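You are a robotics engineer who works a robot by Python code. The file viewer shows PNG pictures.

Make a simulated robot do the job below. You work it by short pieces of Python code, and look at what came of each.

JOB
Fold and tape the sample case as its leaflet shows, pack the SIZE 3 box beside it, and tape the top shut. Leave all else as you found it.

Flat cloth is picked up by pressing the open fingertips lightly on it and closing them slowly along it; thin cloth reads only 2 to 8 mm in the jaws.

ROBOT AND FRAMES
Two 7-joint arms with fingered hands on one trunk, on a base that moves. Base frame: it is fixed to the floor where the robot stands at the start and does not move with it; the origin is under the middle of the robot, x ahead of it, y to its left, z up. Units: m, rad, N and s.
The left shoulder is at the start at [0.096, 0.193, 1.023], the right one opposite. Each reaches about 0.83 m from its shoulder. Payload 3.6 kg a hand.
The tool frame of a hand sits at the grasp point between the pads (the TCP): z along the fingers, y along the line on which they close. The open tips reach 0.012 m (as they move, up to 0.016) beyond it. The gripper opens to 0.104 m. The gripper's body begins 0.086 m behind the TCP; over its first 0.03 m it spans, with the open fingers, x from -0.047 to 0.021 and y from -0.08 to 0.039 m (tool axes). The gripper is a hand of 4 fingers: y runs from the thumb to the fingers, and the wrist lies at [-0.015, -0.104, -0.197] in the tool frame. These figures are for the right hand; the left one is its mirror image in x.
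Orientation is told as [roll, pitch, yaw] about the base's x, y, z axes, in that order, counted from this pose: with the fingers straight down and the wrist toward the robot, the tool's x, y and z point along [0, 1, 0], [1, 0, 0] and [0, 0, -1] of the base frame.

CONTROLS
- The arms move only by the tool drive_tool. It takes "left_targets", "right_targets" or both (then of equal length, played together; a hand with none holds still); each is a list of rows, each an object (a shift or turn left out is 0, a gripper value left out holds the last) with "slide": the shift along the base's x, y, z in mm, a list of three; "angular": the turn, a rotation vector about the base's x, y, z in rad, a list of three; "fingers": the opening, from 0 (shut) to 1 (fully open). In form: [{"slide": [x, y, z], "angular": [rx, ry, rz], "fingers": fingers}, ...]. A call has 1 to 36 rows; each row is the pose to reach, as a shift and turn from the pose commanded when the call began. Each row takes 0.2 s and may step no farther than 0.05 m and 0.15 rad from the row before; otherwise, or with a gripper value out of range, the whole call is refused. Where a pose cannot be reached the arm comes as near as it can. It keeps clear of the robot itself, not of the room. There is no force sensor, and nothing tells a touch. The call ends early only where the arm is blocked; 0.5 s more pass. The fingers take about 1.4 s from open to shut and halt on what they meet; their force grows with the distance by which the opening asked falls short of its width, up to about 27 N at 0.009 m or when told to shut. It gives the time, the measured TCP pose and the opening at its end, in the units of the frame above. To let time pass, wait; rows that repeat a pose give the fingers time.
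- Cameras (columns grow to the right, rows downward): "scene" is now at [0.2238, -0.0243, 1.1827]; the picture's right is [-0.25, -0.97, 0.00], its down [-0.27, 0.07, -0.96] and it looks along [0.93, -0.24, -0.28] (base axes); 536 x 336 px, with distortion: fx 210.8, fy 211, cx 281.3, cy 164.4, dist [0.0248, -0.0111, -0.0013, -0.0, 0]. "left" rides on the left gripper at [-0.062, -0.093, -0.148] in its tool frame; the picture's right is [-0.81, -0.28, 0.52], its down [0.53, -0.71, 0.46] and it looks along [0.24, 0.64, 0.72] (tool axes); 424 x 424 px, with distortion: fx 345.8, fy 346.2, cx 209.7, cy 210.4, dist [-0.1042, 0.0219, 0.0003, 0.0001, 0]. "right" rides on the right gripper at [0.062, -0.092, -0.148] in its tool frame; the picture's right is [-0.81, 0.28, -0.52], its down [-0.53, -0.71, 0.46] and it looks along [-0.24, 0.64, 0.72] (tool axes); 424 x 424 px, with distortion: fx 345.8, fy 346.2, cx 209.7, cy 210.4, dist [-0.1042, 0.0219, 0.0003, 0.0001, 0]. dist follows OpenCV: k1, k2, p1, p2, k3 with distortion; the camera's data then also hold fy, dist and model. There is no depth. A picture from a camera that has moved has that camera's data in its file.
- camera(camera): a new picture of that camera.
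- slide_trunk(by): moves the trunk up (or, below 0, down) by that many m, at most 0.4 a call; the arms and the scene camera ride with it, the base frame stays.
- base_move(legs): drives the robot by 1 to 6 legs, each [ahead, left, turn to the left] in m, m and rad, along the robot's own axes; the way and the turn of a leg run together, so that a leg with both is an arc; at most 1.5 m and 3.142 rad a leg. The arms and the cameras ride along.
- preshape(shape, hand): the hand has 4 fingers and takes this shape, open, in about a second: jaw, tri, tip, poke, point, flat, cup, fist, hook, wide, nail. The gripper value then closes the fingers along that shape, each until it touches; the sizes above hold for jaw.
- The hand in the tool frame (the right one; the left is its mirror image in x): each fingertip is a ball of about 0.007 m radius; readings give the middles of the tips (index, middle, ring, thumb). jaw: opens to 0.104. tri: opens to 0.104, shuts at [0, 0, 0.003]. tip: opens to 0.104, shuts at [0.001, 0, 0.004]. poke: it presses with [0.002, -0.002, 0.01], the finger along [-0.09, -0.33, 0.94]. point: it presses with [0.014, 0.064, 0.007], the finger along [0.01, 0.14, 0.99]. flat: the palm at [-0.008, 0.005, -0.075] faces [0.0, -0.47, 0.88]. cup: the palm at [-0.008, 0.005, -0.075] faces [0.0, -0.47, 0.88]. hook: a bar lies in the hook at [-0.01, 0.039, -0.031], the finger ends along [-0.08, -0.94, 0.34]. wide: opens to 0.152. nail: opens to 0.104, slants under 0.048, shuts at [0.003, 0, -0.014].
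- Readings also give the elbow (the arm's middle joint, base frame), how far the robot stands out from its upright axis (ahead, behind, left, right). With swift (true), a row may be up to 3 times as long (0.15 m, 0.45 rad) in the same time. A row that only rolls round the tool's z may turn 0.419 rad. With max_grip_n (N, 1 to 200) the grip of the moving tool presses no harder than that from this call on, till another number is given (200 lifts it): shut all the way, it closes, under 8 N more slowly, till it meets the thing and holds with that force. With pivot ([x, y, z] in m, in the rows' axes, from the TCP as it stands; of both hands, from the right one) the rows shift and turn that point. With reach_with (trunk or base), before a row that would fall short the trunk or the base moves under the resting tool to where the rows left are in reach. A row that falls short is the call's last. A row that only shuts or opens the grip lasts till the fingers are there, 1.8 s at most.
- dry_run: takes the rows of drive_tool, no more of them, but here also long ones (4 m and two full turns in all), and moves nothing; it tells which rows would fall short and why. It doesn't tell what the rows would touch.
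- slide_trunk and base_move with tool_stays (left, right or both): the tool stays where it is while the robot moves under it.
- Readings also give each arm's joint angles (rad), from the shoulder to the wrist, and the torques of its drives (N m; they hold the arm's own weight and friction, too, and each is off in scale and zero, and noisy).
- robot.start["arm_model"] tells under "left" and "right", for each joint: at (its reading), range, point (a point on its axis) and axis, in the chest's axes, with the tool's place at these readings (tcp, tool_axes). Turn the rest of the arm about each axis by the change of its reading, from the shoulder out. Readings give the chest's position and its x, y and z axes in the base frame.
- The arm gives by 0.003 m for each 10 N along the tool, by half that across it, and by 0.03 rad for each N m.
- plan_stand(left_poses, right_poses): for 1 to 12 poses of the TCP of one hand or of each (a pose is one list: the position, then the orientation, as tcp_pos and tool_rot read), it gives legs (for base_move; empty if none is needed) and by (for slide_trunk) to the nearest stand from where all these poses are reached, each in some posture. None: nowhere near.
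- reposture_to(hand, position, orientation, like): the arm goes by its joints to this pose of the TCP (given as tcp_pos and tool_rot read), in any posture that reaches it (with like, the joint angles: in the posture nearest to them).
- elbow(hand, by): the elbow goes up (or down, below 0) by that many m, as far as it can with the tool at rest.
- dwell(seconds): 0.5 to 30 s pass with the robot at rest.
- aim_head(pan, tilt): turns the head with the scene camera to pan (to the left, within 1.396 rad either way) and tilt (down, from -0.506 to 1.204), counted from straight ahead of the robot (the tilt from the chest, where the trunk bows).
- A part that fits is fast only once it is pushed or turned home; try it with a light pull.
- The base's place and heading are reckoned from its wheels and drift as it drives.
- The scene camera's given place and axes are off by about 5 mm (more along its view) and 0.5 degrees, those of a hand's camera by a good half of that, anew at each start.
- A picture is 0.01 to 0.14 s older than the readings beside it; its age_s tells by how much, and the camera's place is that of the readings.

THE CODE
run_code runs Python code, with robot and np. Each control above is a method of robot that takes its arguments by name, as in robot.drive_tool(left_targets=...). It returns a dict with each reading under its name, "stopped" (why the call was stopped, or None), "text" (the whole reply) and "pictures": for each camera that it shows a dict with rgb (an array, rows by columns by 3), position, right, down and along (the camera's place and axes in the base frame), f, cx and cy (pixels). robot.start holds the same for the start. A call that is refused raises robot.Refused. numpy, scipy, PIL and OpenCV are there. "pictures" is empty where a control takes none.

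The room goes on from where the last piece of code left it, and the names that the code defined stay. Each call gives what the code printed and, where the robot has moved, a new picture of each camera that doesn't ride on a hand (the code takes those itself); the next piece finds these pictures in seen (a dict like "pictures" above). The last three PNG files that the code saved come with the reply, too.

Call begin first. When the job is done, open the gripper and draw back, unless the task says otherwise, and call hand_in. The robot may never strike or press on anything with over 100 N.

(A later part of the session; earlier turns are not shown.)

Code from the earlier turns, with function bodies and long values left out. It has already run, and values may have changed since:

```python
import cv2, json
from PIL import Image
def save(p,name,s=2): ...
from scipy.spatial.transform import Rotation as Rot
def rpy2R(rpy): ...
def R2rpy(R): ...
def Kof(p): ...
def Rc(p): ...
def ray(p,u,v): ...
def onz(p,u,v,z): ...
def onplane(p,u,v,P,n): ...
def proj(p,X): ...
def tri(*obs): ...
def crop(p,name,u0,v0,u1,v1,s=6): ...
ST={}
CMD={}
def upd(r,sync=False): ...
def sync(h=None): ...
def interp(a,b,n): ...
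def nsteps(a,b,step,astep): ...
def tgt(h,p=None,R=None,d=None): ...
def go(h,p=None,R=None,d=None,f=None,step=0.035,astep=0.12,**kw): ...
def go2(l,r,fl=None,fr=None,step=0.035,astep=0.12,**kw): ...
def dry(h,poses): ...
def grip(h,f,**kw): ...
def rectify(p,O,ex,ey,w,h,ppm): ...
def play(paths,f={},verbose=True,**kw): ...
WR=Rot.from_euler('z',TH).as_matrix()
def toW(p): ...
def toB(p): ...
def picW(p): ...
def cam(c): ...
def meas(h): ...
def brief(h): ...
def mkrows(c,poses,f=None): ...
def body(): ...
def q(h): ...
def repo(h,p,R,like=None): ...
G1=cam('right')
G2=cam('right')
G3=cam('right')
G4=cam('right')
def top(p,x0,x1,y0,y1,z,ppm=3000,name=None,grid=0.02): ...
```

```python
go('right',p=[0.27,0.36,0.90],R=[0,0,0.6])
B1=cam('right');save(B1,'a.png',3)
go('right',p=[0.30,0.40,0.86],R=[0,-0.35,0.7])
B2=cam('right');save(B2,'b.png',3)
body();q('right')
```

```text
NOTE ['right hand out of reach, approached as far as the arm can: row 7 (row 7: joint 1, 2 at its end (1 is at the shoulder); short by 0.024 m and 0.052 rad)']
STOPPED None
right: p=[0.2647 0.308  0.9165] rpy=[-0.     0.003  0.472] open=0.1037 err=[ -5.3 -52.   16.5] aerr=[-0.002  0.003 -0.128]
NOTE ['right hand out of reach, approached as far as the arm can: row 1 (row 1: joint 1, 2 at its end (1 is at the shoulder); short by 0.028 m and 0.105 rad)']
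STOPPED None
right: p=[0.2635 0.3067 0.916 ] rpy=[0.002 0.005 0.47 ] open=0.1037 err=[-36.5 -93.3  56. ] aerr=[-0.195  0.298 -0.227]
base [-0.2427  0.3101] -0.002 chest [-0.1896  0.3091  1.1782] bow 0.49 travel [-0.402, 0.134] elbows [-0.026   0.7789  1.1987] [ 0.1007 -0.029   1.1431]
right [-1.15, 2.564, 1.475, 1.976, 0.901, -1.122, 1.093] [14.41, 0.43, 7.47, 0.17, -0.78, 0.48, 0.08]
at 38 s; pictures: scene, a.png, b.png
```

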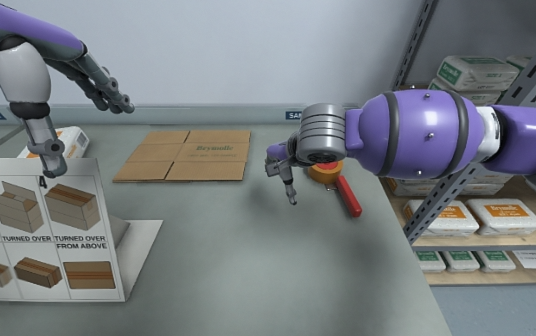

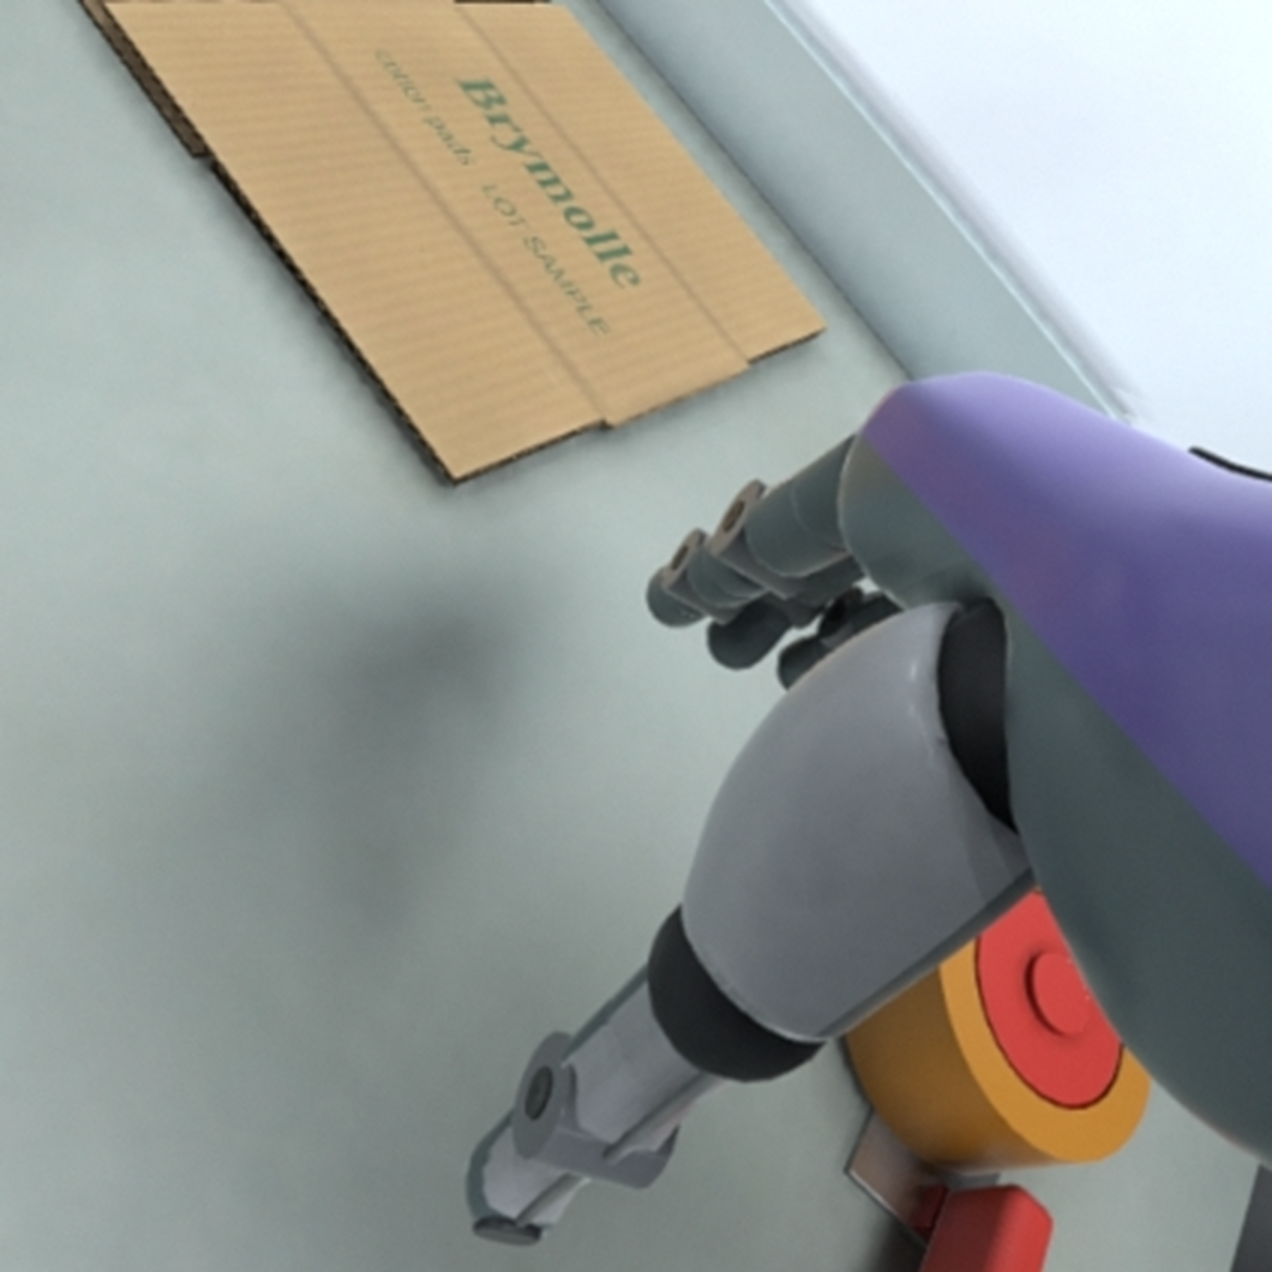

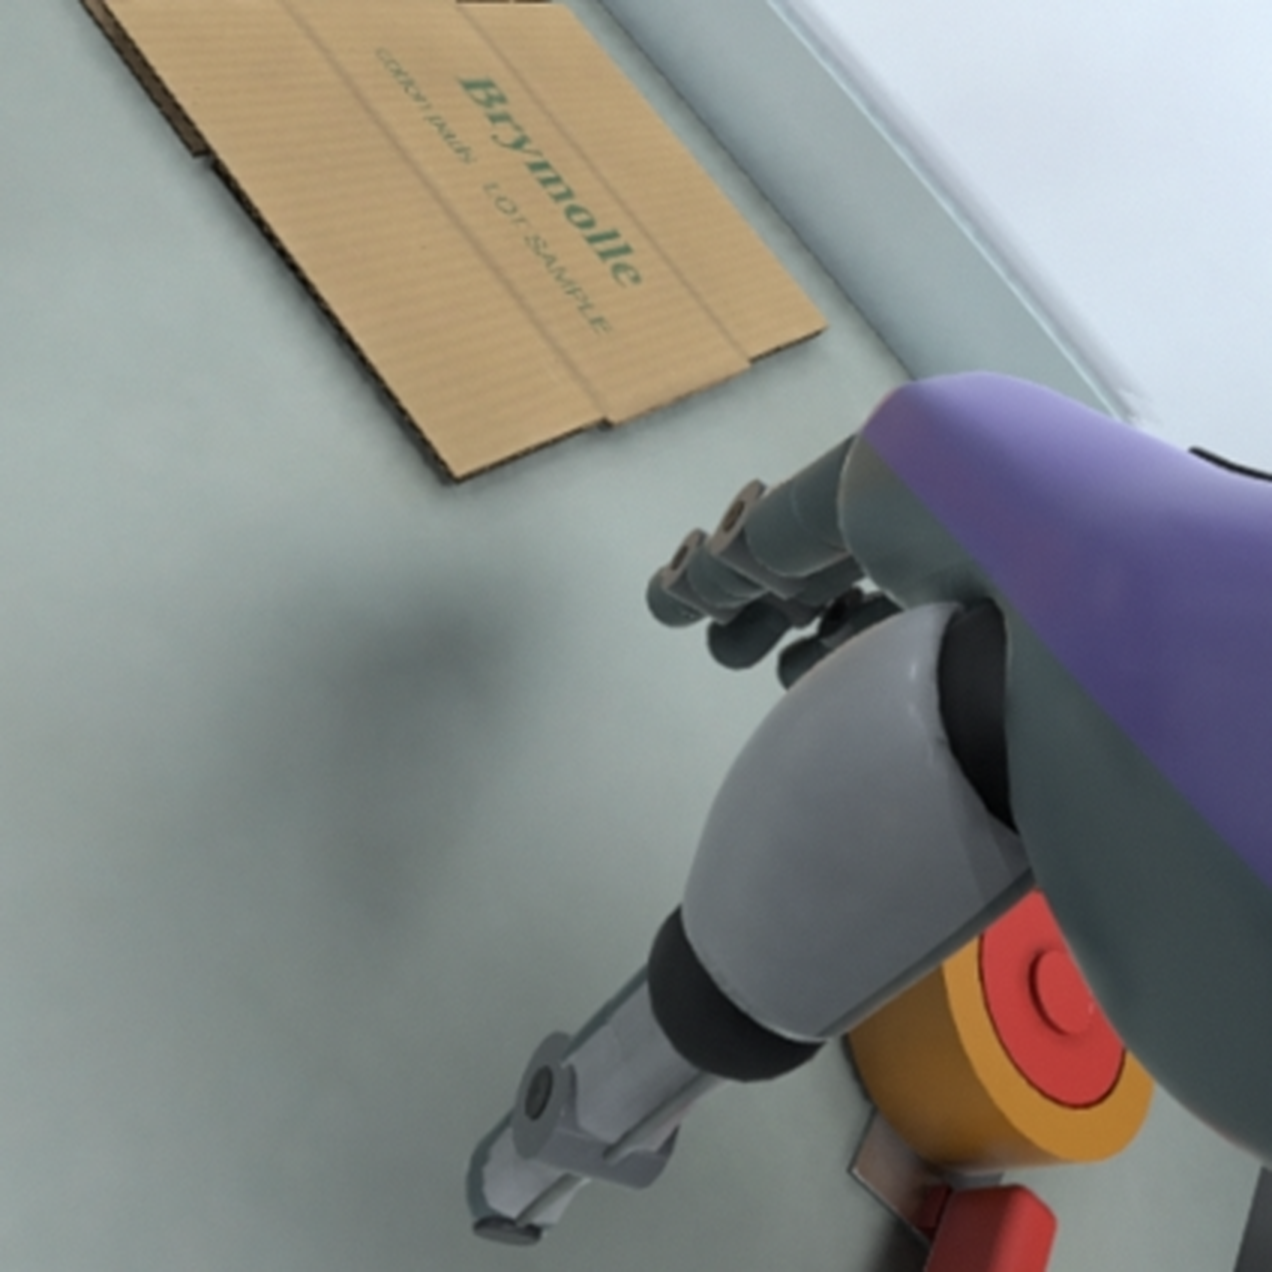

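```python
from scipy.optimize import least_squares
AM=robot.start['arm_model']
def rodr(a,t):
    K=np.array([[0,-a[2],a[1]],[a[2],0,-a[0]],[-a[1],a[0],0]]);return np.eye(3)+np.sin(t)*K+(1-np.cos(t))*K@K
MOD={h:dict(at=np.array(AM[h]['at']),rng=np.array(AM[h]['range']),pt=np.array(AM[h]['point']),ax=np.array(AM[h]['axis'])/np.linalg.norm(AM[h]['axis'],axis=1)[:,None],tcp=np.array(AM[h]['tcp']),R=Rot.from_matrix(np.array(AM[h]['tool_axes']).T).as_matrix()) for h in AM}
def chest(): return toW(ST['chest position']), WR.T@np.array(ST['chest axes']).T
def fk(h,qq,ch=None,full=False):
    m=MOD[h];cp,cR=ch or chest();R=cR.copy();t=cp.copy();pts=[];axs=[]
    for i in range(7):
        pts.append(R@m['pt'][i]+t);axs.append(R@m['ax'][i])
        Ri=rodr(m['ax'][i],qq[i]-m['at'][i]);t=t+R@(m['pt'][i]-Ri@m['pt'][i]);R=R@Ri
    p=R@m['tcp']+t;Rt=R@m['R']
    return (p,Rt,np.array(pts),np.array(axs)) if full else (p,Rt)
def jac(h,qq,ch=None):
    p,R,pts,axs=fk(h,qq,ch,True);return np.vstack([np.cross(axs,p-pts).T,axs.T])
def ik(h,p,R,q0,ch=None,it=60,center=0.05):
    m=MOD[h];lo,hi=m['rng'].T;qq=np.clip(np.array(q0,float),lo+.01,hi-.01);ch=ch or chest();mid=(lo+hi)/2;half=(hi-lo)/2
    for k in range(it):
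        pp,RR,pts,axs=fk(h,qq,ch,True);J=np.vstack([np.cross(axs,pp-pts).T,0.3*axs.T])
        e=np.r_[p-pp,0.3*Rot.from_matrix(R@RR.T).as_rotvec()]
        w=np.ones(7)
        for _ in range(3):
            Jw=J*w;Ji=Jw.T@np.linalg.inv(Jw@Jw.T+1e-4*np.eye(6));s=(qq-mid)/half
            g=-center*s**7*w*3 if k<it-8 else np.zeros(7)
            dq=Ji@e+(np.eye(7)-Ji@Jw)@g
            bad=((qq+dq>hi)&(qq>hi-1e-3))|((qq+dq<lo)&(qq<lo+1e-3))
            if not bad.any():break
            w[bad]=0
        dq*=min(1,0.3/max(1e-9,np.abs(dq).max()));qq=np.clip(qq+dq,lo,hi)
        if np.linalg.norm(e)<1e-4 and np.abs(dq).max()<2e-3:break
    pp,RR,pts,axs=fk(h,qq,ch,True)
    return qq,float(np.linalg.norm(p-pp)+0.3*Rot.from_matrix(R@RR.T).magnitude()),float(np.min(np.minimum(qq-lo,hi-qq))),pts
def sols(h,p,R,ch=None,n=14,show=True):
    p,R=tgt(h,p,R);rng=np.random.default_rng(0);m=MOD[h];out=[]
    for i in range(n):
        q0=rng.uniform(m['rng'][:,0],m['rng'][:,1]);q0[0]=rng.uniform(0.8,2.6);q0[1]=rng.uniform(0.2,1.5);q0[3]=1.5;q0[2]=rng.uniform(-1,1)
        qq,e,mg,pts=ik(h,p,R,q0,ch)
        if e<0.002 and not any(np.abs(qq-o[0]).max()<0.35 for o in out): out.append((qq,mg,pts[3]))
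    out.sort(key=lambda o:-o[1])
    if show:
        for o in out: print(o[0].round(2),round(o[1],2),'elbow',o[2].round(2))
        if not out: print('none')
    return out
for h in('left','right'):
    p,R=fk(h,ST[h+'_joint angles']);print(p,meas(h)[0],Rot.from_matrix(R@meas(h)[1].T).magnitude())
    print(np.linalg.norm(np.diff(np.vstack([MOD[h]['pt'],MOD[h]['tcp']]),axis=0),axis=1))
sols('right',[0.26,0.30,0.92],[0,0,0.47]);print()
sols('right',[0.30,0.40,0.86],[0,-0.35,0.7]);print()
_=sols('left',[0.30,0.50,0.86],[0,-0.35,-0.3])
```

```text
[0.1358 0.5203 1.1511] [0.1344 0.5205 1.1501] 0.0035762282267661296
[0.068  0.0936 0.2203 0.0967 0.1958 0.055  0.1698]
[0.2648 0.308  0.9168] [0.2635 0.3067 0.916 ] 0.0014838532908907948
[0.068  0.0936 0.2203 0.0967 0.1958 0.055  0.1698]
[ 1.79  0.6  -1.42  2.01 -2.3   1.27 -2.17] 0.5 elbow [ 0.09 -0.04  1.1 ]
[ 2.11  0.59 -1.79  2.01  0.92 -1.05  1.17] 0.5 elbow [ 0.1  -0.04  1.17]
[ 1.55  0.55 -1.14  2.01  0.75 -1.43  0.81] 0.5 elbow [ 0.08 -0.02  1.04]
[ 1.08  0.14 -0.54  2.01  0.37 -1.77  0.27] 0.24 elbow [0.02 0.09 0.92]
[-0.95  2.57  1.25  2.01  0.93 -0.99  1.22] 0.0 elbow [ 0.1  -0.03  1.19]

[ 1.44  0.42 -1.32  1.78  0.37 -0.85  0.79] 0.73 elbow [0.07 0.01 1.  ]
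[ 1.17  0.31 -0.98  1.78  0.37 -0.96  0.44] 0.71 elbow [0.03 0.05 0.94]
[ 0.87 -0.01 -0.54  1.78  0.29 -1.11 -0.08] 0.39 elbow [-0.04  0.14  0.89]
[ 1.49  0.43 -1.38  1.78 -2.78  0.83 -2.29] 0.09 elbow [0.08 0.01 1.01]
[ 0.84 -0.05 -0.49  1.78 -2.86  1.12  3.  ] 0.0 elbow [-0.04  0.15  0.89]

[ 1.76  1.14 -1.76  2.05  0.15 -0.66  1.39] 0.46 elbow [-0.02  0.77  1.12]
[ 1.11  1.08 -0.98  2.05  0.35 -0.74  0.92] 0.46 elbow [-0.06  0.76  1.04]
[ 0.73  0.81 -0.43  2.05  0.48 -0.89  0.45] 0.46 elbow [-0.09  0.72  0.96]
[ 0.61  0.39 -0.06  2.05  0.5  -1.11 -0.03] 0.46 elbow [-0.11  0.62  0.89]
[ 0.88  0.96 -0.67  2.05 -2.71  0.8  -2.46] 0.15 elbow [-0.08  0.75  1.  ]
[ 0.65 -0.05  0.25  2.05 -2.74  1.32  2.65] 0.12 elbow [-0.09  0.49  0.87]
at 38 s; pictures: none, as the robot has not moved
```

```python
go('right',p=[0.12,0.15,1.02],R=[0,0,0.2]);q('right')
s=sols('right',[0.12,0.16,1.0],[0,0,0.3])
qq=ik('right',*tgt('right',[0.12,0.16,1.0],[0,0,0.3]),[1.8,0.7,-1.2,2.2,0.9,-1.4,0.9])
print(qq[:3])
q0=np.array(ST['right_joint angles'])
for t in np.linspace(0,1,7):
    p,R,pts,_=fk('right',q0+(qq[0]-q0)*t,full=True);print(p,pts[3],pts[5])
```

```text
NOTE ['right hand out of reach, approached as far as the arm can: row 6 (row 6: joint 4 at its end (1 is at the shoulder); short by 0.034 m and 0.035 rad)']
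STOPPED None
right: p=[0.163  0.1964 0.9903] rpy=[-0.002 -0.002  0.277] open=0.1037 err=[ 43.   46.4 -29.7] aerr=[-0.001 -0.002  0.077]
right [-0.778, 2.149, 1.332, 2.51, 1.045, -1.26, 1.353] [10.53, 2.11, 6.07, -1.03, -0.69, 0.22, -0.04]
none
(array([ 2.0343,  1.1659, -1.3619,  2.5133,  1.2168, -1.3761,  1.0653]), 0.04672564457504277, 0.0)
[0.1623 0.1963 0.9901] [ 0.0133 -0.1294  1.219 ] [0.0654 0.1535 1.1872]
[0.1748 0.089  1.0083] [-0.0565 -0.16    1.2564] [0.0655 0.097  1.2033]
[0.1616 0.0224 1.0158] [-0.1203 -0.1826  1.2435] [0.0542 0.0459 1.2105]
[0.1492 0.0143 1.0052] [-0.1491 -0.1942  1.1981] [0.0456 0.0199 1.2033]
[0.1494 0.056  0.995 ] [-0.1318 -0.1934  1.1522] [0.0501 0.0279 1.1935]
[0.151  0.1172 0.9972] [-0.0806 -0.1809  1.1374] [0.061  0.0648 1.1951]
[0.1467 0.1596 1.0044] [-0.0251 -0.1591  1.1698] [0.0648 0.1135 1.2074]
at 40 s; pictures: scene
```

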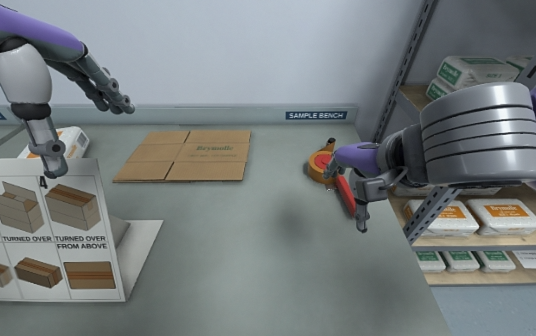

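```python
qq=ik('right',*tgt('right',[0.20,0.20,0.97],[0,0,0.3]),[1.7,0.7,-1.1,2.2,0.9,-1.4,0.9]);print(qq[:3])
repo('right',[0.20,0.20,0.97],[0,0,0.3],like=qq[0]);q('right');body()
go('right',p=[0.31,0.42,0.85],R=[0,-0.35,0.7])
B2=cam('right');save(B2,'b.png',3);q('right');body()
```

```text
(array([ 1.7877,  0.9434, -1.269 ,  2.3684,  0.9441, -1.4321,  1.0858]), 2.0589225655934687e-07, 0.14491228798557243)
None right: p=[0.2004 0.2007 0.9696] rpy=[ 0.003 -0.001  0.301] open=0.1037 err=[ 0.4  0.7 -0.4] aerr=[ 0.003 -0.     0.001]
right [1.723, 0.934, -1.204, 2.37, 0.93, -1.457, 1.063] [11.08, 1.83, 6.41, 0.92, -0.84, 0.45, 0.03]
base [-0.2427  0.3101] -0.002 chest [-0.1914  0.3093  1.1776] bow 0.49 travel [-0.402, 0.134] elbows [-0.0273  0.7808  1.1992] [ 0.0267 -0.1162  1.1091]
right: p=[0.3081 0.4204 0.8508] rpy=[ 0.    -0.348  0.7  ] open=0.1038 err=[-1.9  0.4  0.8] aerr=[-0.001  0.002 -0.   ]
right [1.518, 0.361, -1.431, 1.684, 0.354, -0.794, 0.888] [14.07, -0.62, 7.2, 2.99, -0.56, 0.75, 0.06]
base [-0.2427  0.3101] -0.002 chest [-0.1915  0.309   1.1771] bow 0.49 travel [-0.402, 0.134] elbows [-0.0273  0.7808  1.1992] [0.0861 0.0318 1.0159]
at 47 s; pictures: scene, b.png
```

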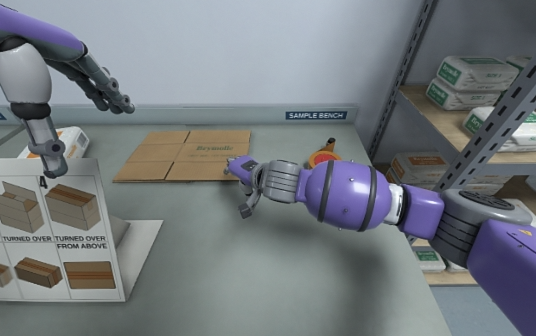

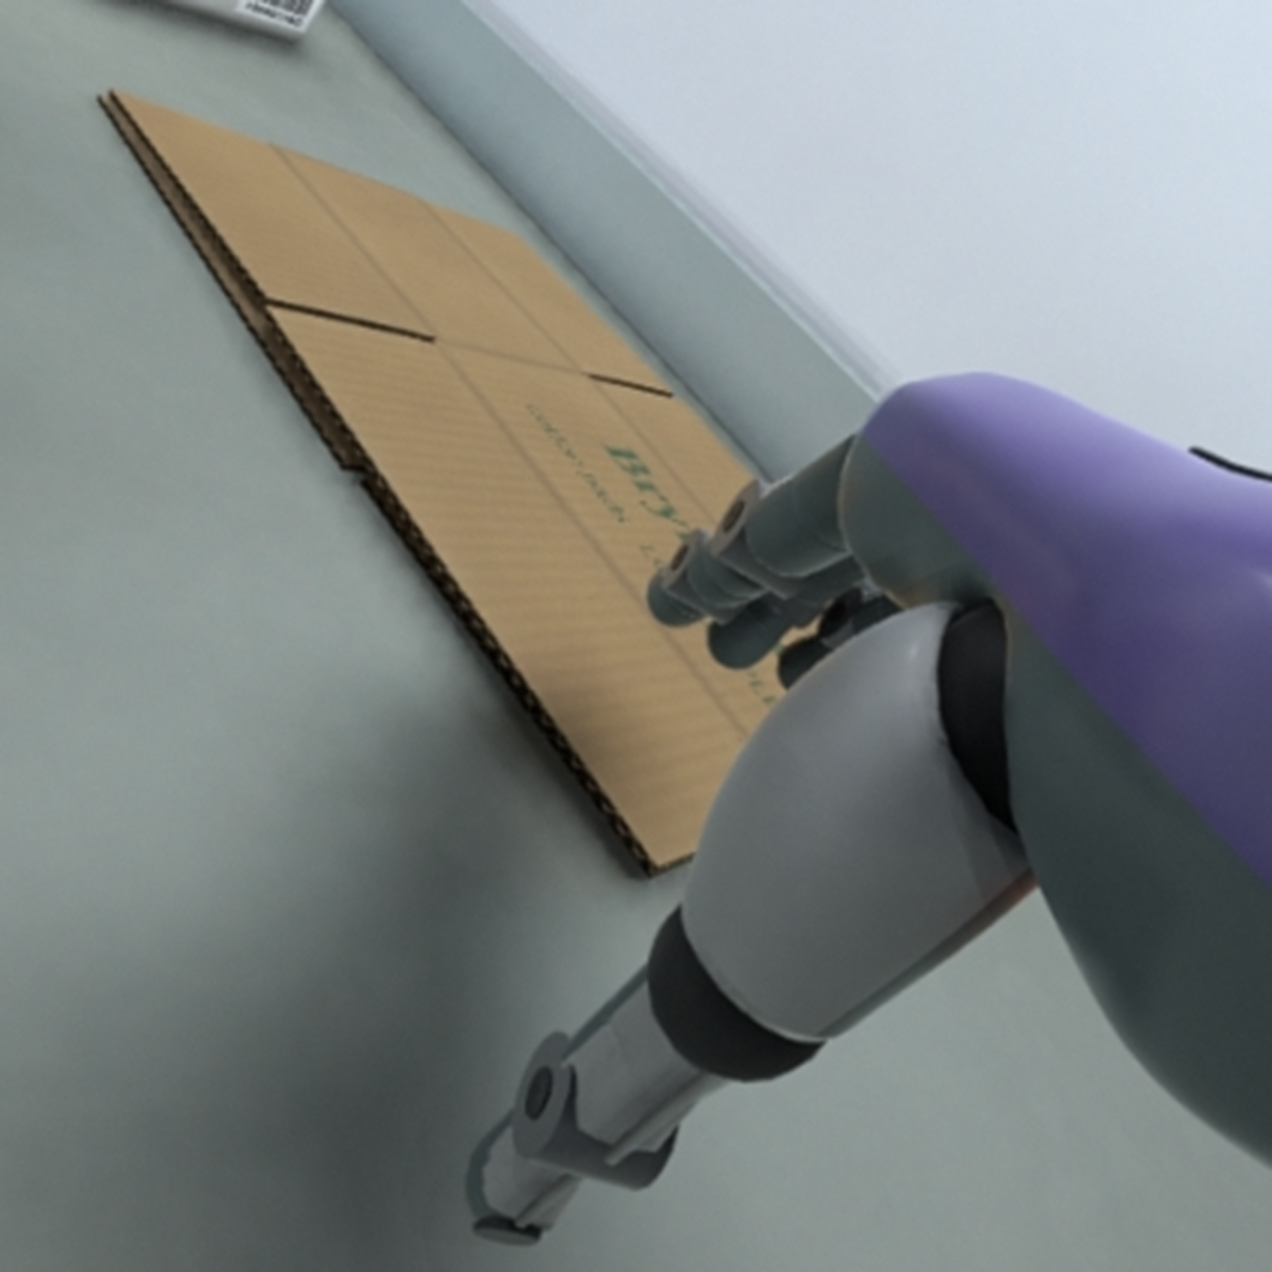

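```python
print('FR',tri((B1,455/3,477/3),(B2,655/3,866/3)))
print('slitB',tri((B1,194/3,155/3),(B2,342/3,467/3)))
go('right',p=[0.26,0.38,0.83],R=[0,0,0.5])
for z in np.arange(0.815,0.775,-0.005):
    go('right',p=[0.26,0.38,z],verbose=False)
    e=meas('right')[0]-CMD['right'][0];print(round(z,3),meas('right')[0],(e*1000).round(1),ST['right_joint torques'],ST['right_fingertips'][1])
    if e[2]>0.0022:break
go('right',d=[0,0,0.05])
```

```text
FR (array([0.3866, 0.4287, 0.7939]), [0.0001, 0.0001])
slitB (array([0.3874, 0.5981, 0.7815]), [0.0004, 0.0004])
right: p=[0.2605 0.3798 0.8303] rpy=[ 0.002 -0.002  0.502] open=0.1038 err=[ 0.5 -0.2  0.3] aerr=[ 0.003 -0.001  0.002]
0.815 [0.2593 0.3799 0.8159] [-0.7 -0.1  0.9] [13.93, -1.2, 6.56, 2.55, -0.68, 0.55, 0.05] [-0.0107, 0.0594, 0.0041]
0.81 [0.26   0.3794 0.8104] [-0.  -0.6  0.4] [13.98, -1.03, 6.34, 3.01, -0.74, 0.58, 0.06] [-0.0107, 0.0594, 0.0041]
0.805 [0.2598 0.38   0.8047] [-0.2 -0.  -0.3] [13.65, -1.32, 6.6, 2.84, -0.7, 0.54, 0.01] [-0.0107, 0.0594, 0.0041]
0.8 [0.2603 0.3802 0.8005] [0.3 0.2 0.5] [13.69, -1.23, 6.74, 3.25, -0.68, 0.57, 0.02] [-0.0107, 0.0594, 0.0041]
0.795 [0.2594 0.3795 0.7951] [-0.6 -0.5  0.1] [13.66, -1.56, 6.53, 2.99, -0.63, 0.59, 0.03] [-0.0107, 0.0594, 0.0041]
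0.79 [0.2598 0.3803 0.7915] [-0.2  0.3  1.5] [12.96, -0.84, 5.62, 2.84, -0.46, 0.48, 0.07] [-0.0107, 0.0594, 0.0041]
0.785 [0.261  0.3823 0.7898] [1.  2.3 4.8] [9.47, 0.04, 4.06, 1.3, 0.12, 0.14, 0.05] [-0.0107, 0.058, 0.0023]
right: p=[0.2597 0.3817 0.8347] rpy=[ 0.002 -0.005  0.505] open=0.1038 err=[-0.3  1.7 -0.3] aerr=[ 0.004 -0.003  0.005]
at 52 s; pictures: scene
```

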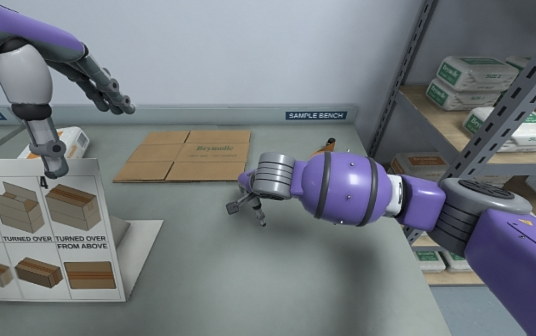

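```python
ZT=0.780
go('right',p=[0.20,0.27,0.98],R=[0,0,np.pi/2])
upd(robot.aim_head(pan=-0.15,tilt=0.45))
ims=[];SH={}
for s in['jaw','wide','tip','poke','point','flat','hook','cup']:
    upd(robot.preshape(shape=s,hand='right'));a=ST['right_fingertips'];p1=cam('scene')
    grip('right',0,verbose=False);b=ST['right_fingertips'];p2=cam('scene')
    SH[s]=(a,b);print(s,a,'\n   shut',b,ST['right_opening'])
    u,v=proj(p1,meas('right')[0]+[0,0,0.05])[0].astype(int)
    ims.append(np.hstack([cv2.resize(p['rgb'][v-55:v+50,u-65:u+55],None,fx=3,fy=3,interpolation=cv2.INTER_CUBIC) for p in(p1,p2)]))
Image.fromarray(np.vstack([np.hstack(ims[i:i+2]) for i in range(0,8,2)])).save('a.png')
upd(robot.preshape(shape='jaw',hand='right'));print(brief('right'))
```

```text
right: p=[0.1982 0.2704 0.9808] rpy=[-0.003 -0.004  1.572] open=0.1038 err=[-1.8  0.4  0.8] aerr=[ 0.004 -0.003  0.001]
jaw [[0.006, 0.0587, 0.0029], [-0.0106, 0.0592, 0.0041], [-0.0277, 0.0589, -0.0002], [-0.0008, -0.0588, 0.0022]] 
   shut [[0.0062, 0.0043, 0.004], [-0.0107, 0.0028, 0.0032], [-0.0266, 0.004, 0.0], [0.0, -0.0069, 0.0028]] 0.0
wide [[0.0077, 0.0798, -0.0127], [-0.0118, 0.0824, -0.0123], [-0.0285, 0.0781, -0.0121], [0.0002, -0.0787, -0.0109]] 
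   shut [[0.0066, 0.0049, 0.0051], [-0.0106, 0.0032, 0.004], [-0.0273, 0.003, 0.0005], [0.0001, -0.0072, 0.0037]] 0.0
tip [[0.0014, 0.053, 0.0034], [-0.0085, -0.0048, -0.0461], [-0.0239, -0.0095, -0.0519], [0.0, -0.0567, 0.0022]] 
   shut [[0.0014, 0.0072, 0.0043], [-0.0091, -0.0045, -0.0469], [-0.0246, -0.0066, -0.0543], [-0.0001, -0.0058, 0.0035]] 0.0002
poke [[0.0021, 0.0049, 0.0039], [-0.0089, -0.0033, -0.0436], [-0.025, -0.0069, -0.0524], [0.0131, 0.0007, -0.0368]] 
   shut [[0.0017, -0.0008, 0.0032], [-0.0095, -0.0031, -0.0475], [-0.0255, -0.0068, -0.055], [0.0068, -0.0037, -0.0413]] 0.0002
point [[0.0138, 0.0648, -0.0008], [-0.0099, -0.0081, -0.0551], [-0.025, -0.01, -0.0572], [0.0191, 0.0335, -0.0267]] 
   shut [[0.0131, 0.0628, 0.0001], [-0.01, -0.0074, -0.0563], [-0.025, -0.0101, -0.0618], [0.0183, 0.0307, -0.0278]] 0.0961
flat [[0.012, 0.0938, -0.0208], [-0.011, 0.1033, -0.0153], [-0.0332, 0.0932, -0.0189], [0.0412, 0.0563, -0.0474]] 
   shut [[0.0119, 0.0966, -0.0254], [-0.011, 0.1058, -0.0187], [-0.0331, 0.0971, -0.0241], [0.0402, 0.0567, -0.0467]] 0.096
hook [[0.0073, 0.035, -0.0136], [-0.0102, 0.0403, -0.0084], [-0.0283, 0.0366, -0.0148], [0.0483, 0.0497, -0.0428]] 
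   shut [[0.0081, 0.0029, -0.0525], [-0.0105, 0.0029, -0.0501], [-0.0271, -0.0004, -0.0536], [0.043, 0.0514, -0.0423]] 0.0023
cup [[0.019, 0.0969, -0.0252], [-0.0091, 0.1064, -0.0192], [-0.037, 0.0937, -0.0203], [0.0541, 0.0419, -0.0364]] 
   shut [[0.0091, 0.0309, 0.0002], [-0.0092, 0.0573, 0.0086], [-0.0294, 0.0313, 0.002], [0.0541, 0.0415, -0.0345]] 0.0001
right: p=[0.1982 0.2703 0.9805] rpy=[-0.001 -0.002  1.57 ] open=0.0986 err=[-1.8  0.3  0.5] aerr=[ 0.002 -0.001 -0.001]
at 100 s; pictures: scene, a.png
```

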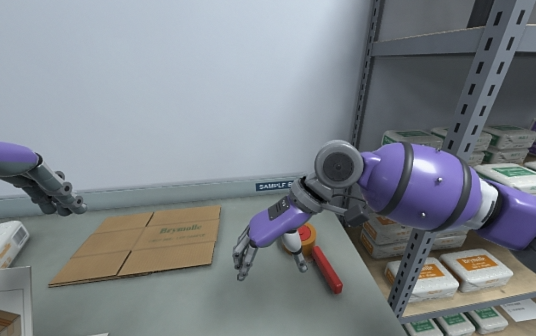

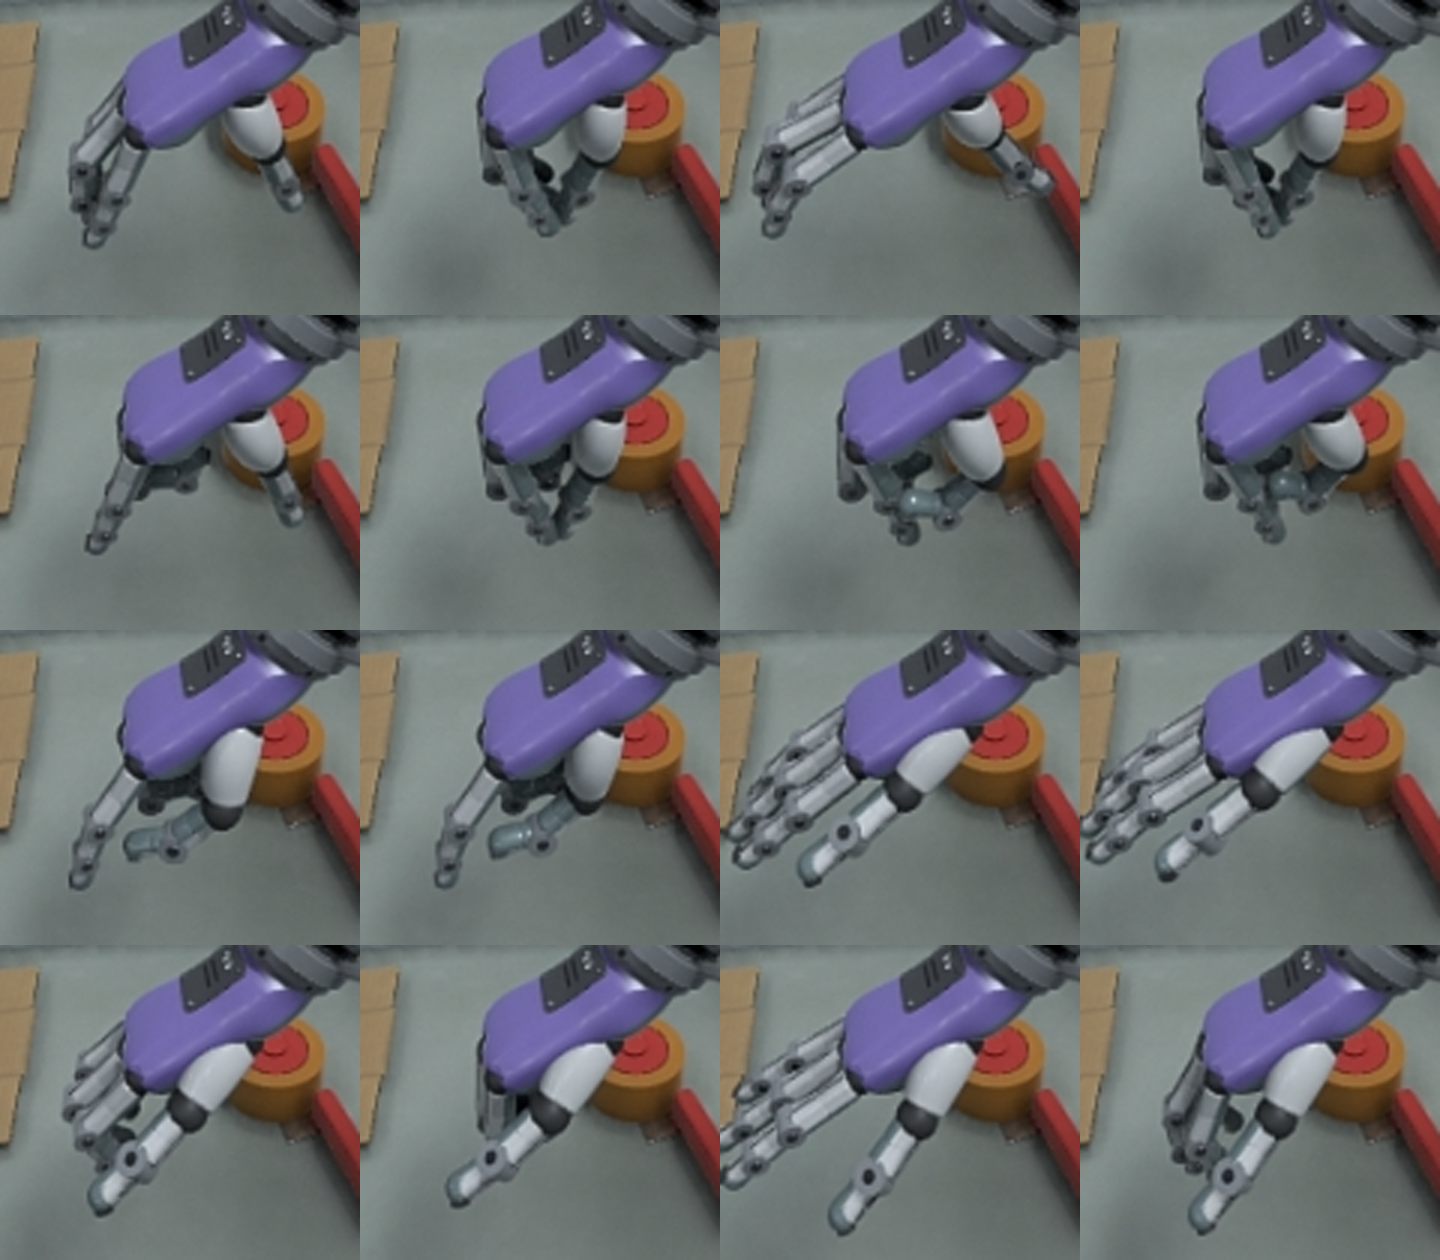

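```python
def Rz(a): return Rot.from_euler('z',a).as_matrix()
def Ry(a): return Rot.from_euler('y',a).as_matrix()
def Rx(a): return Rot.from_euler('x',a).as_matrix()
def rectdist(c,a,pt,hx=0.137,hy=0.207):
    d=Rz(a)[:2,:2].T@(np.array(pt)-c);e=np.abs(d)-[hx,hy];return np.linalg.norm(np.maximum(e,0))+min(e.max(),0)
obsG=[((0.426,0.16),0.055),((0.54,0.12),0.015),((0.25,0.105),0.015),((0.31,0.115),0.015),((0.355,0.16),0.005)]
obsL=[((x,y),0) for x in np.arange(0.06,0.265,0.02) for y in(0.62,0.7,0.8)]
way=[(0.522,0.635,0),(0.46,0.53,-0.45),(0.36,0.44,-0.6),(0.22,0.355,-0.5),(0.15,0.345,-0.1),(0.11,0.33,0)]
for a,b in zip(way[:-1],way[1:]):
    for t in(0,0.33,0.66):
        w=np.array(a)*(1-t)+np.array(b)*t
        print(w,round(min(rectdist(w[:2],w[2],p)-r for p,r in obsG),3),round(min(rectdist(w[:2],w[2],p)-r for p,r in obsL),3))
go('right',p=[0.20,0.27,0.93],R=[0,0,0.9])
r=upd(robot.base_move(legs=[[0.08,0.06,0]]),True);body()
upd(robot.aim_head(pan=0.1,tilt=0.85))
S4=cam('scene');top(S4,-0.05,0.75,-0.05,0.95,ZT+0.005,1200,'a.png',0.05)
_=sols('right',[0.465,0.54,0.80],[0,0,0.95])
```

```text
[0.522 0.635 0.   ] 0.213 0.125
[ 0.5015  0.6003 -0.1485] 0.185 0.105
[ 0.4811  0.5657 -0.297 ] 0.142 0.09
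[ 0.46  0.53 -0.45] 0.086 0.082
[ 0.427   0.5003 -0.4995] 0.041 0.067
[ 0.394   0.4706 -0.549 ] 0.012 0.055
[ 0.36  0.44 -0.6 ] 0.021 0.047
[ 0.3138  0.4119 -0.567 ] 0.028 0.02
[ 0.2676  0.3839 -0.534 ] 0.021 -0.008
[ 0.22   0.355 -0.5  ] -0.006 0.018
[ 0.1969  0.3517 -0.368 ] -0.011 0.026
[ 0.1738  0.3484 -0.236 ] -0.003 0.039
[ 0.15   0.345 -0.1  ] 0.007 0.058
[ 0.1368  0.34   -0.067 ] 0.005 0.067
[ 0.1236  0.3351 -0.034 ] 0.004 0.076
right: p=[0.1981 0.2688 0.93  ] rpy=[0.002 0.    0.899] open=0.0975 err=[-1.9 -1.2  0. ] aerr=[ 0.001  0.002 -0.001]
base [-0.1637  0.3668] -0.003 chest [-0.1117  0.3681  1.1786] bow 0.49 travel [-0.401, 0.135] elbows [0.0476 0.8355 1.1999] [ 0.1293 -0.0339  1.1059]
[ 1.73 -0.37 -1.48  0.21  1.61 -0.72 -0.53] 0.03 elbow [0.17 0.31 1.08]
[ 1.7  -0.38 -1.21  0.2  -1.8   0.75  2.6 ] 0.02 elbow [0.17 0.31 1.08]
[ 1.69 -0.38 -1.1   0.21  1.23 -0.76 -0.54] 0.02 elbow [0.17 0.31 1.08]
[ 1.65 -0.4  -0.73  0.22  0.86 -0.8  -0.56] 0.0 elbow [0.17 0.31 1.08]
at 106 s; pictures: scene, a.png
```

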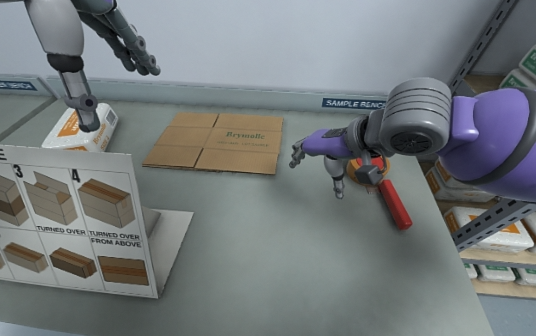

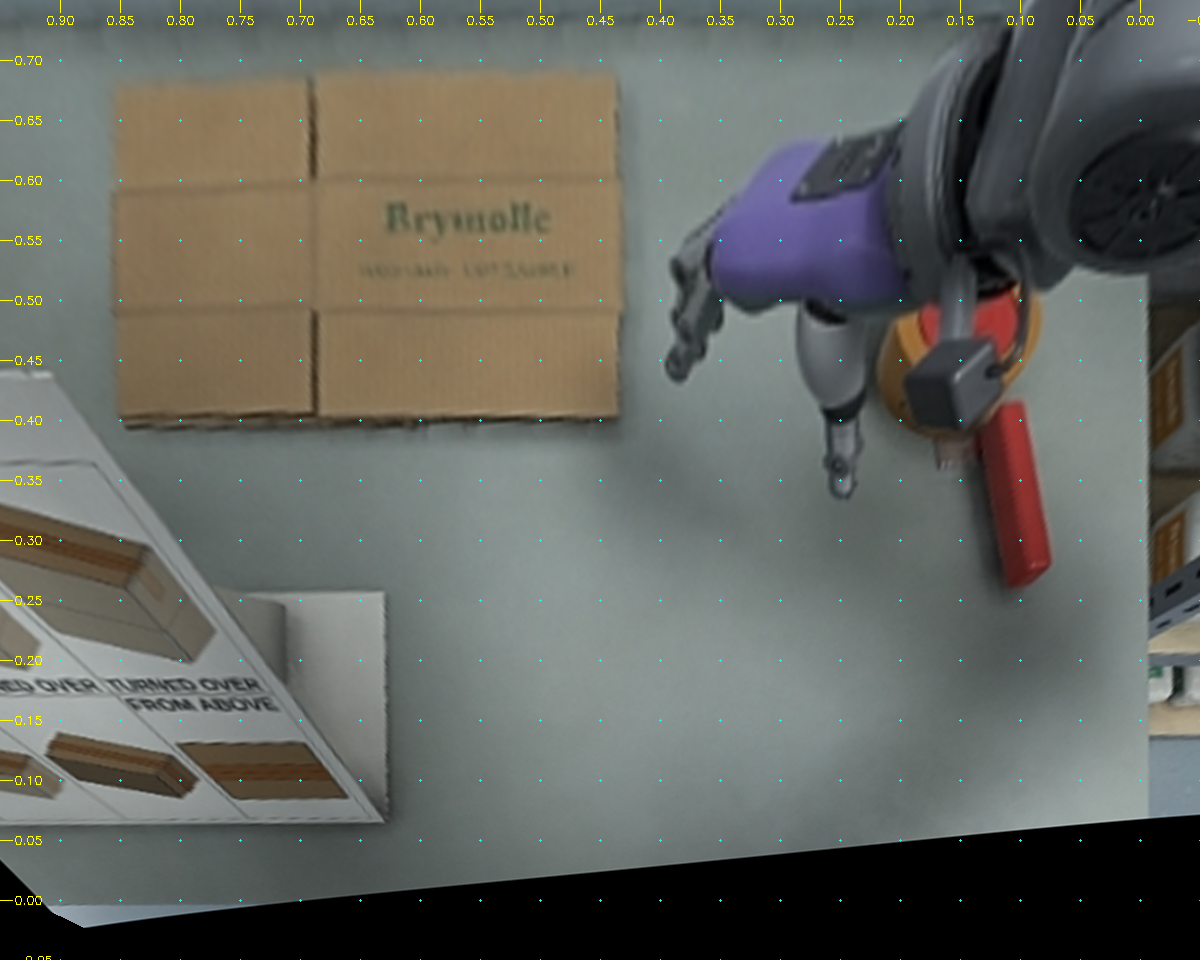

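```python
def force(h,tau0):
    J=jac(h,ST[h+'_joint angles']);d=np.array(ST[h+'_joint torques'])-np.array(tau0)
    w=np.array([1,1,1,1.3,4,4,4.])
    return -np.linalg.lstsq(J[:3].T*w[:,None],d*w,rcond=None)[0]
def tq(h): return np.array(ST[h+'_joint torques'])
go('right',p=[0.45,0.50,0.84],R=[0,0,0.7],f=0.75)
go('right',p=[0.45,0.50,0.812]);t0=tq('right')
go('right',p=[0.45,0.50,0.795],step=0.005);print(force('right',t0),ST['right_fingertips'])
c0=np.array([0.522,0.635,0]);off=CMD['right'][0]-c0;Rh=CMD['right'][1]
path=[]
for t in np.linspace(0,1,15)[1:]:
    a=-0.65*t;c=c0+(np.array([0.43,0.50,0])-c0)*t
    path.append((c+Rz(a)@off,Rz(a)@Rh))
print(dry('right',path))
play({'right':path});print(ST['right_fingertips'])
go('right',d=[0,0,0.07]);body()
S4=cam('scene');top(S4,-0.05,0.75,-0.05,0.95,ZT+0.005,1200,'a.png',0.05);
```

```text
right: p=[0.449  0.5002 0.841 ] rpy=[0.    0.002 0.699] open=0.0789 err=[-1.   0.2  1. ] aerr=[-0.001  0.002 -0.001]
right: p=[0.4506 0.5012 0.8124] rpy=[ 0.    -0.004  0.7  ] open=0.0789 err=[0.6 1.2 0.4] aerr=[ 0.003 -0.003 -0.   ]
right: p=[0.4502 0.5025 0.8006] rpy=[-0.002 -0.019  0.7  ] open=0.0786 err=[0.2 2.5 5.6] aerr=[ 0.011 -0.016 -0.   ]
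[1.8145 0.5539 8.9107] [[0.0062, 0.0461, 0.0024], [-0.0109, 0.0445, 0.003], [-0.0279, 0.0479, -0.0002], [-0.0004, -0.0474, 0.0029]]
every row is in reach
right fingertips at the last pose, as now bent (base frame): [[1.177, -0.216, 0.793], [1.175, -0.233, 0.793], [1.176, -0.25, 0.796], [1.083, -0.218, 0.792]]
right: p=[0.2914 0.4374 0.7969] rpy=[ 0.003 -0.005  0.051] open=0.0772 err=[0.5 1.3 1.9] aerr=[ 0.003 -0.005  0.001]
[[0.0068, 0.0468, 0.0039], [-0.0114, 0.0461, 0.0043], [-0.0279, 0.0479, -0.0002], [-0.0004, -0.0474, 0.0029]]
right: p=[0.292  0.4368 0.8647] rpy=[ 0.003 -0.005  0.051] open=0.0772 err=[ 1.   0.7 -0.3] aerr=[ 0.003 -0.005  0.001]
base [-0.1635  0.367 ] -0.003 chest [-0.1117  0.3672  1.1785] bow 0.49 travel [-0.401, 0.135] elbows [0.0531 0.8343 1.1975] [0.1727 0.1294 1.012 ]
at 116 s; pictures: scene, a.png
```

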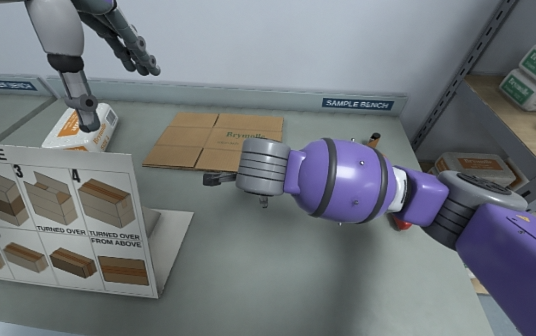

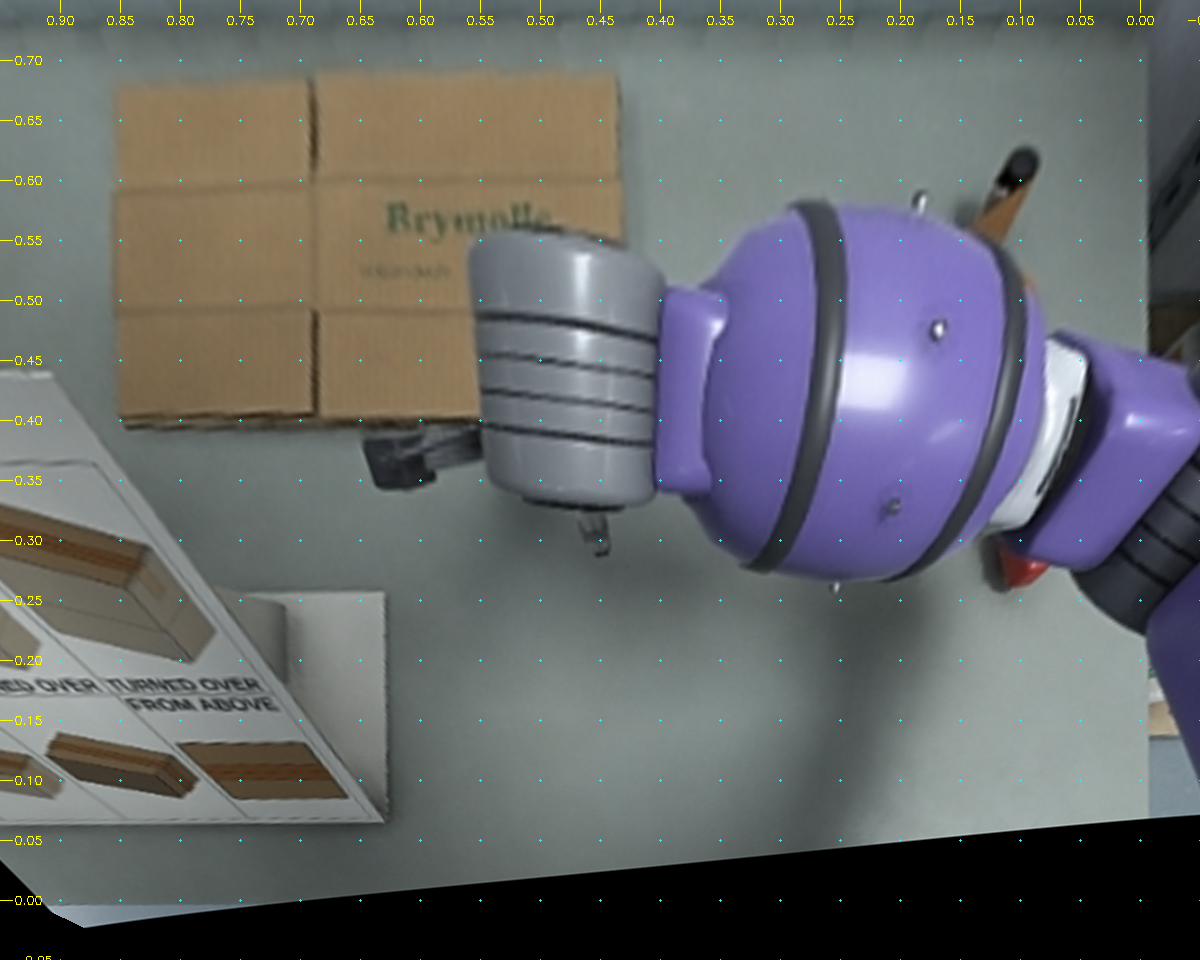

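```python
go('right',p=[0.30,0.25,1.10],R=[0,0,0.3])
r=upd(robot.slide_trunk(by=0.06),True);body()
r=upd(robot.base_move(legs=[[0.03,0.24,0]]),True);body();print(brief('left'));print(brief('right'));q('left');q('right')
upd(robot.aim_head(pan=0.0,tilt=0.9))
S5=cam('scene');save(S5,'a.png',3)
_=sols('left',[0.52,0.855,0.792],[0,0,0]);print()
_=sols('right',[0.52,0.42,0.792],[0,0,0]);print()
_=sols('right',[0.52,0.49,0.92],[0,0,0])
```

```text
right: p=[0.2996 0.2501 1.1   ] rpy=[-0.002 -0.004  0.305] open=0.0772 err=[-0.4  0.1  0. ] aerr=[-0.001 -0.004  0.005]
base [-0.1635  0.367 ] -0.003 chest [-0.1297  0.3682  1.2387] bow 0.38 travel [-0.461, 0.075] elbows [0.0632 0.8203 1.2302] [ 0.1346 -0.012   1.1755]
base [-0.1339  0.5984] -0.003 chest [-0.1024  0.5999  1.2384] bow 0.38 travel [-0.459, 0.077] elbows [0.0912 1.054  1.2319] [0.1645 0.2237 1.1743]
left: p=[0.2406 0.8102 1.2095] rpy=[-0.002 -0.002 -0.003] open=0.1034 err=[0. 0. 0.] aerr=[0. 0. 0.]
right: p=[0.328  0.4831 1.1605] rpy=[-0.002  0.     0.301] open=0.0772 err=[0. 0. 0.] aerr=[0. 0. 0.]
left [1.822, 1.042, -0.637, 2.36, 1.464, -1.979, 1.117] [11.33, 1.62, 4.29, -2.44, -0.27, 0.41, -0.1]
right [1.644, 0.689, -0.721, 2.136, 1.129, -1.855, 0.806] [12.8, 1.79, 5.78, 0.0, -0.58, 0.64, 0.07]
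[ 1.34  0.57 -1.2   0.95  0.82 -0.7   0.54] 0.92 elbow [0.15 0.94 1.08]
[ 1.56  0.59 -1.69  0.95  1.02 -0.54  0.74] 0.87 elbow [0.17 0.94 1.12]
[ 1.17  0.47 -0.75  0.95  0.61 -0.83  0.32] 0.87 elbow [0.14 0.92 1.04]
[ 1.05  0.26 -0.22  0.95  0.32 -0.94  0.03] 0.66 elbow [0.13 0.87 1.01]
[ 1.48  0.59 -1.53  0.95 -2.19  0.6  -2.47] 0.53 elbow [0.16 0.94 1.11]
[ 1.1  -0.08  0.49  0.95 -0.12 -0.98 -0.42] 0.32 elbow [0.14 0.78 1.01]
[ 1.72 -0.26  2.07  0.95  2.19  0.6   1.88] 0.14 elbow [0.21 0.74 1.15]
[ 1.57 -0.31  1.72  0.95  2.36  0.72  2.05] 0.09 elbow [0.2  0.72 1.11]

[ 1.53  0.48 -1.63  0.99  0.83 -0.66  0.92] 0.88 elbow [0.18 0.29 1.11]
[ 1.2   0.38 -0.86  0.99  0.49 -0.88  0.53] 0.78 elbow [0.15 0.31 1.04]
[ 1.04  0.13 -0.24  0.99  0.16 -0.98  0.16] 0.53 elbow [0.13 0.37 1.  ]
[ 1.5   0.48 -1.56  0.99 -2.34  0.68 -2.26] 0.53 elbow [0.18 0.29 1.1 ]
[ 1.04 -0.09  0.19  0.99 -0.11 -0.99 -0.13] 0.31 elbow [0.13 0.43 1.  ]
[ 1.77 -0.39  2.19  0.99  2.11  0.47  1.93] 0.01 elbow [0.21 0.51 1.16]
[ 1.25 -0.4   0.99  0.99  2.6   0.85  2.53] 0.0 elbow [0.15 0.51 1.05]

[ 1.41  0.4  -1.    1.28  0.57 -1.22  0.74] 0.79 elbow [0.18 0.31 1.09]
[ 1.86  0.47 -1.79  1.28  0.97 -0.91  1.1 ] 0.77 elbow [0.21 0.29 1.2 ]
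[ 1.72  0.48 -1.56  1.28 -2.28  1.01 -2.14] 0.58 elbow [0.2  0.29 1.17]
[ 1.15  0.06 -0.31  1.28  0.09 -1.37  0.29] 0.46 elbow [0.15 0.4  1.03]
[ 1.16 -0.4   0.37  1.28  2.7   1.28  2.92] 0.0 elbow [0.14 0.52 1.04]
at 123 s; pictures: scene, a.png
```

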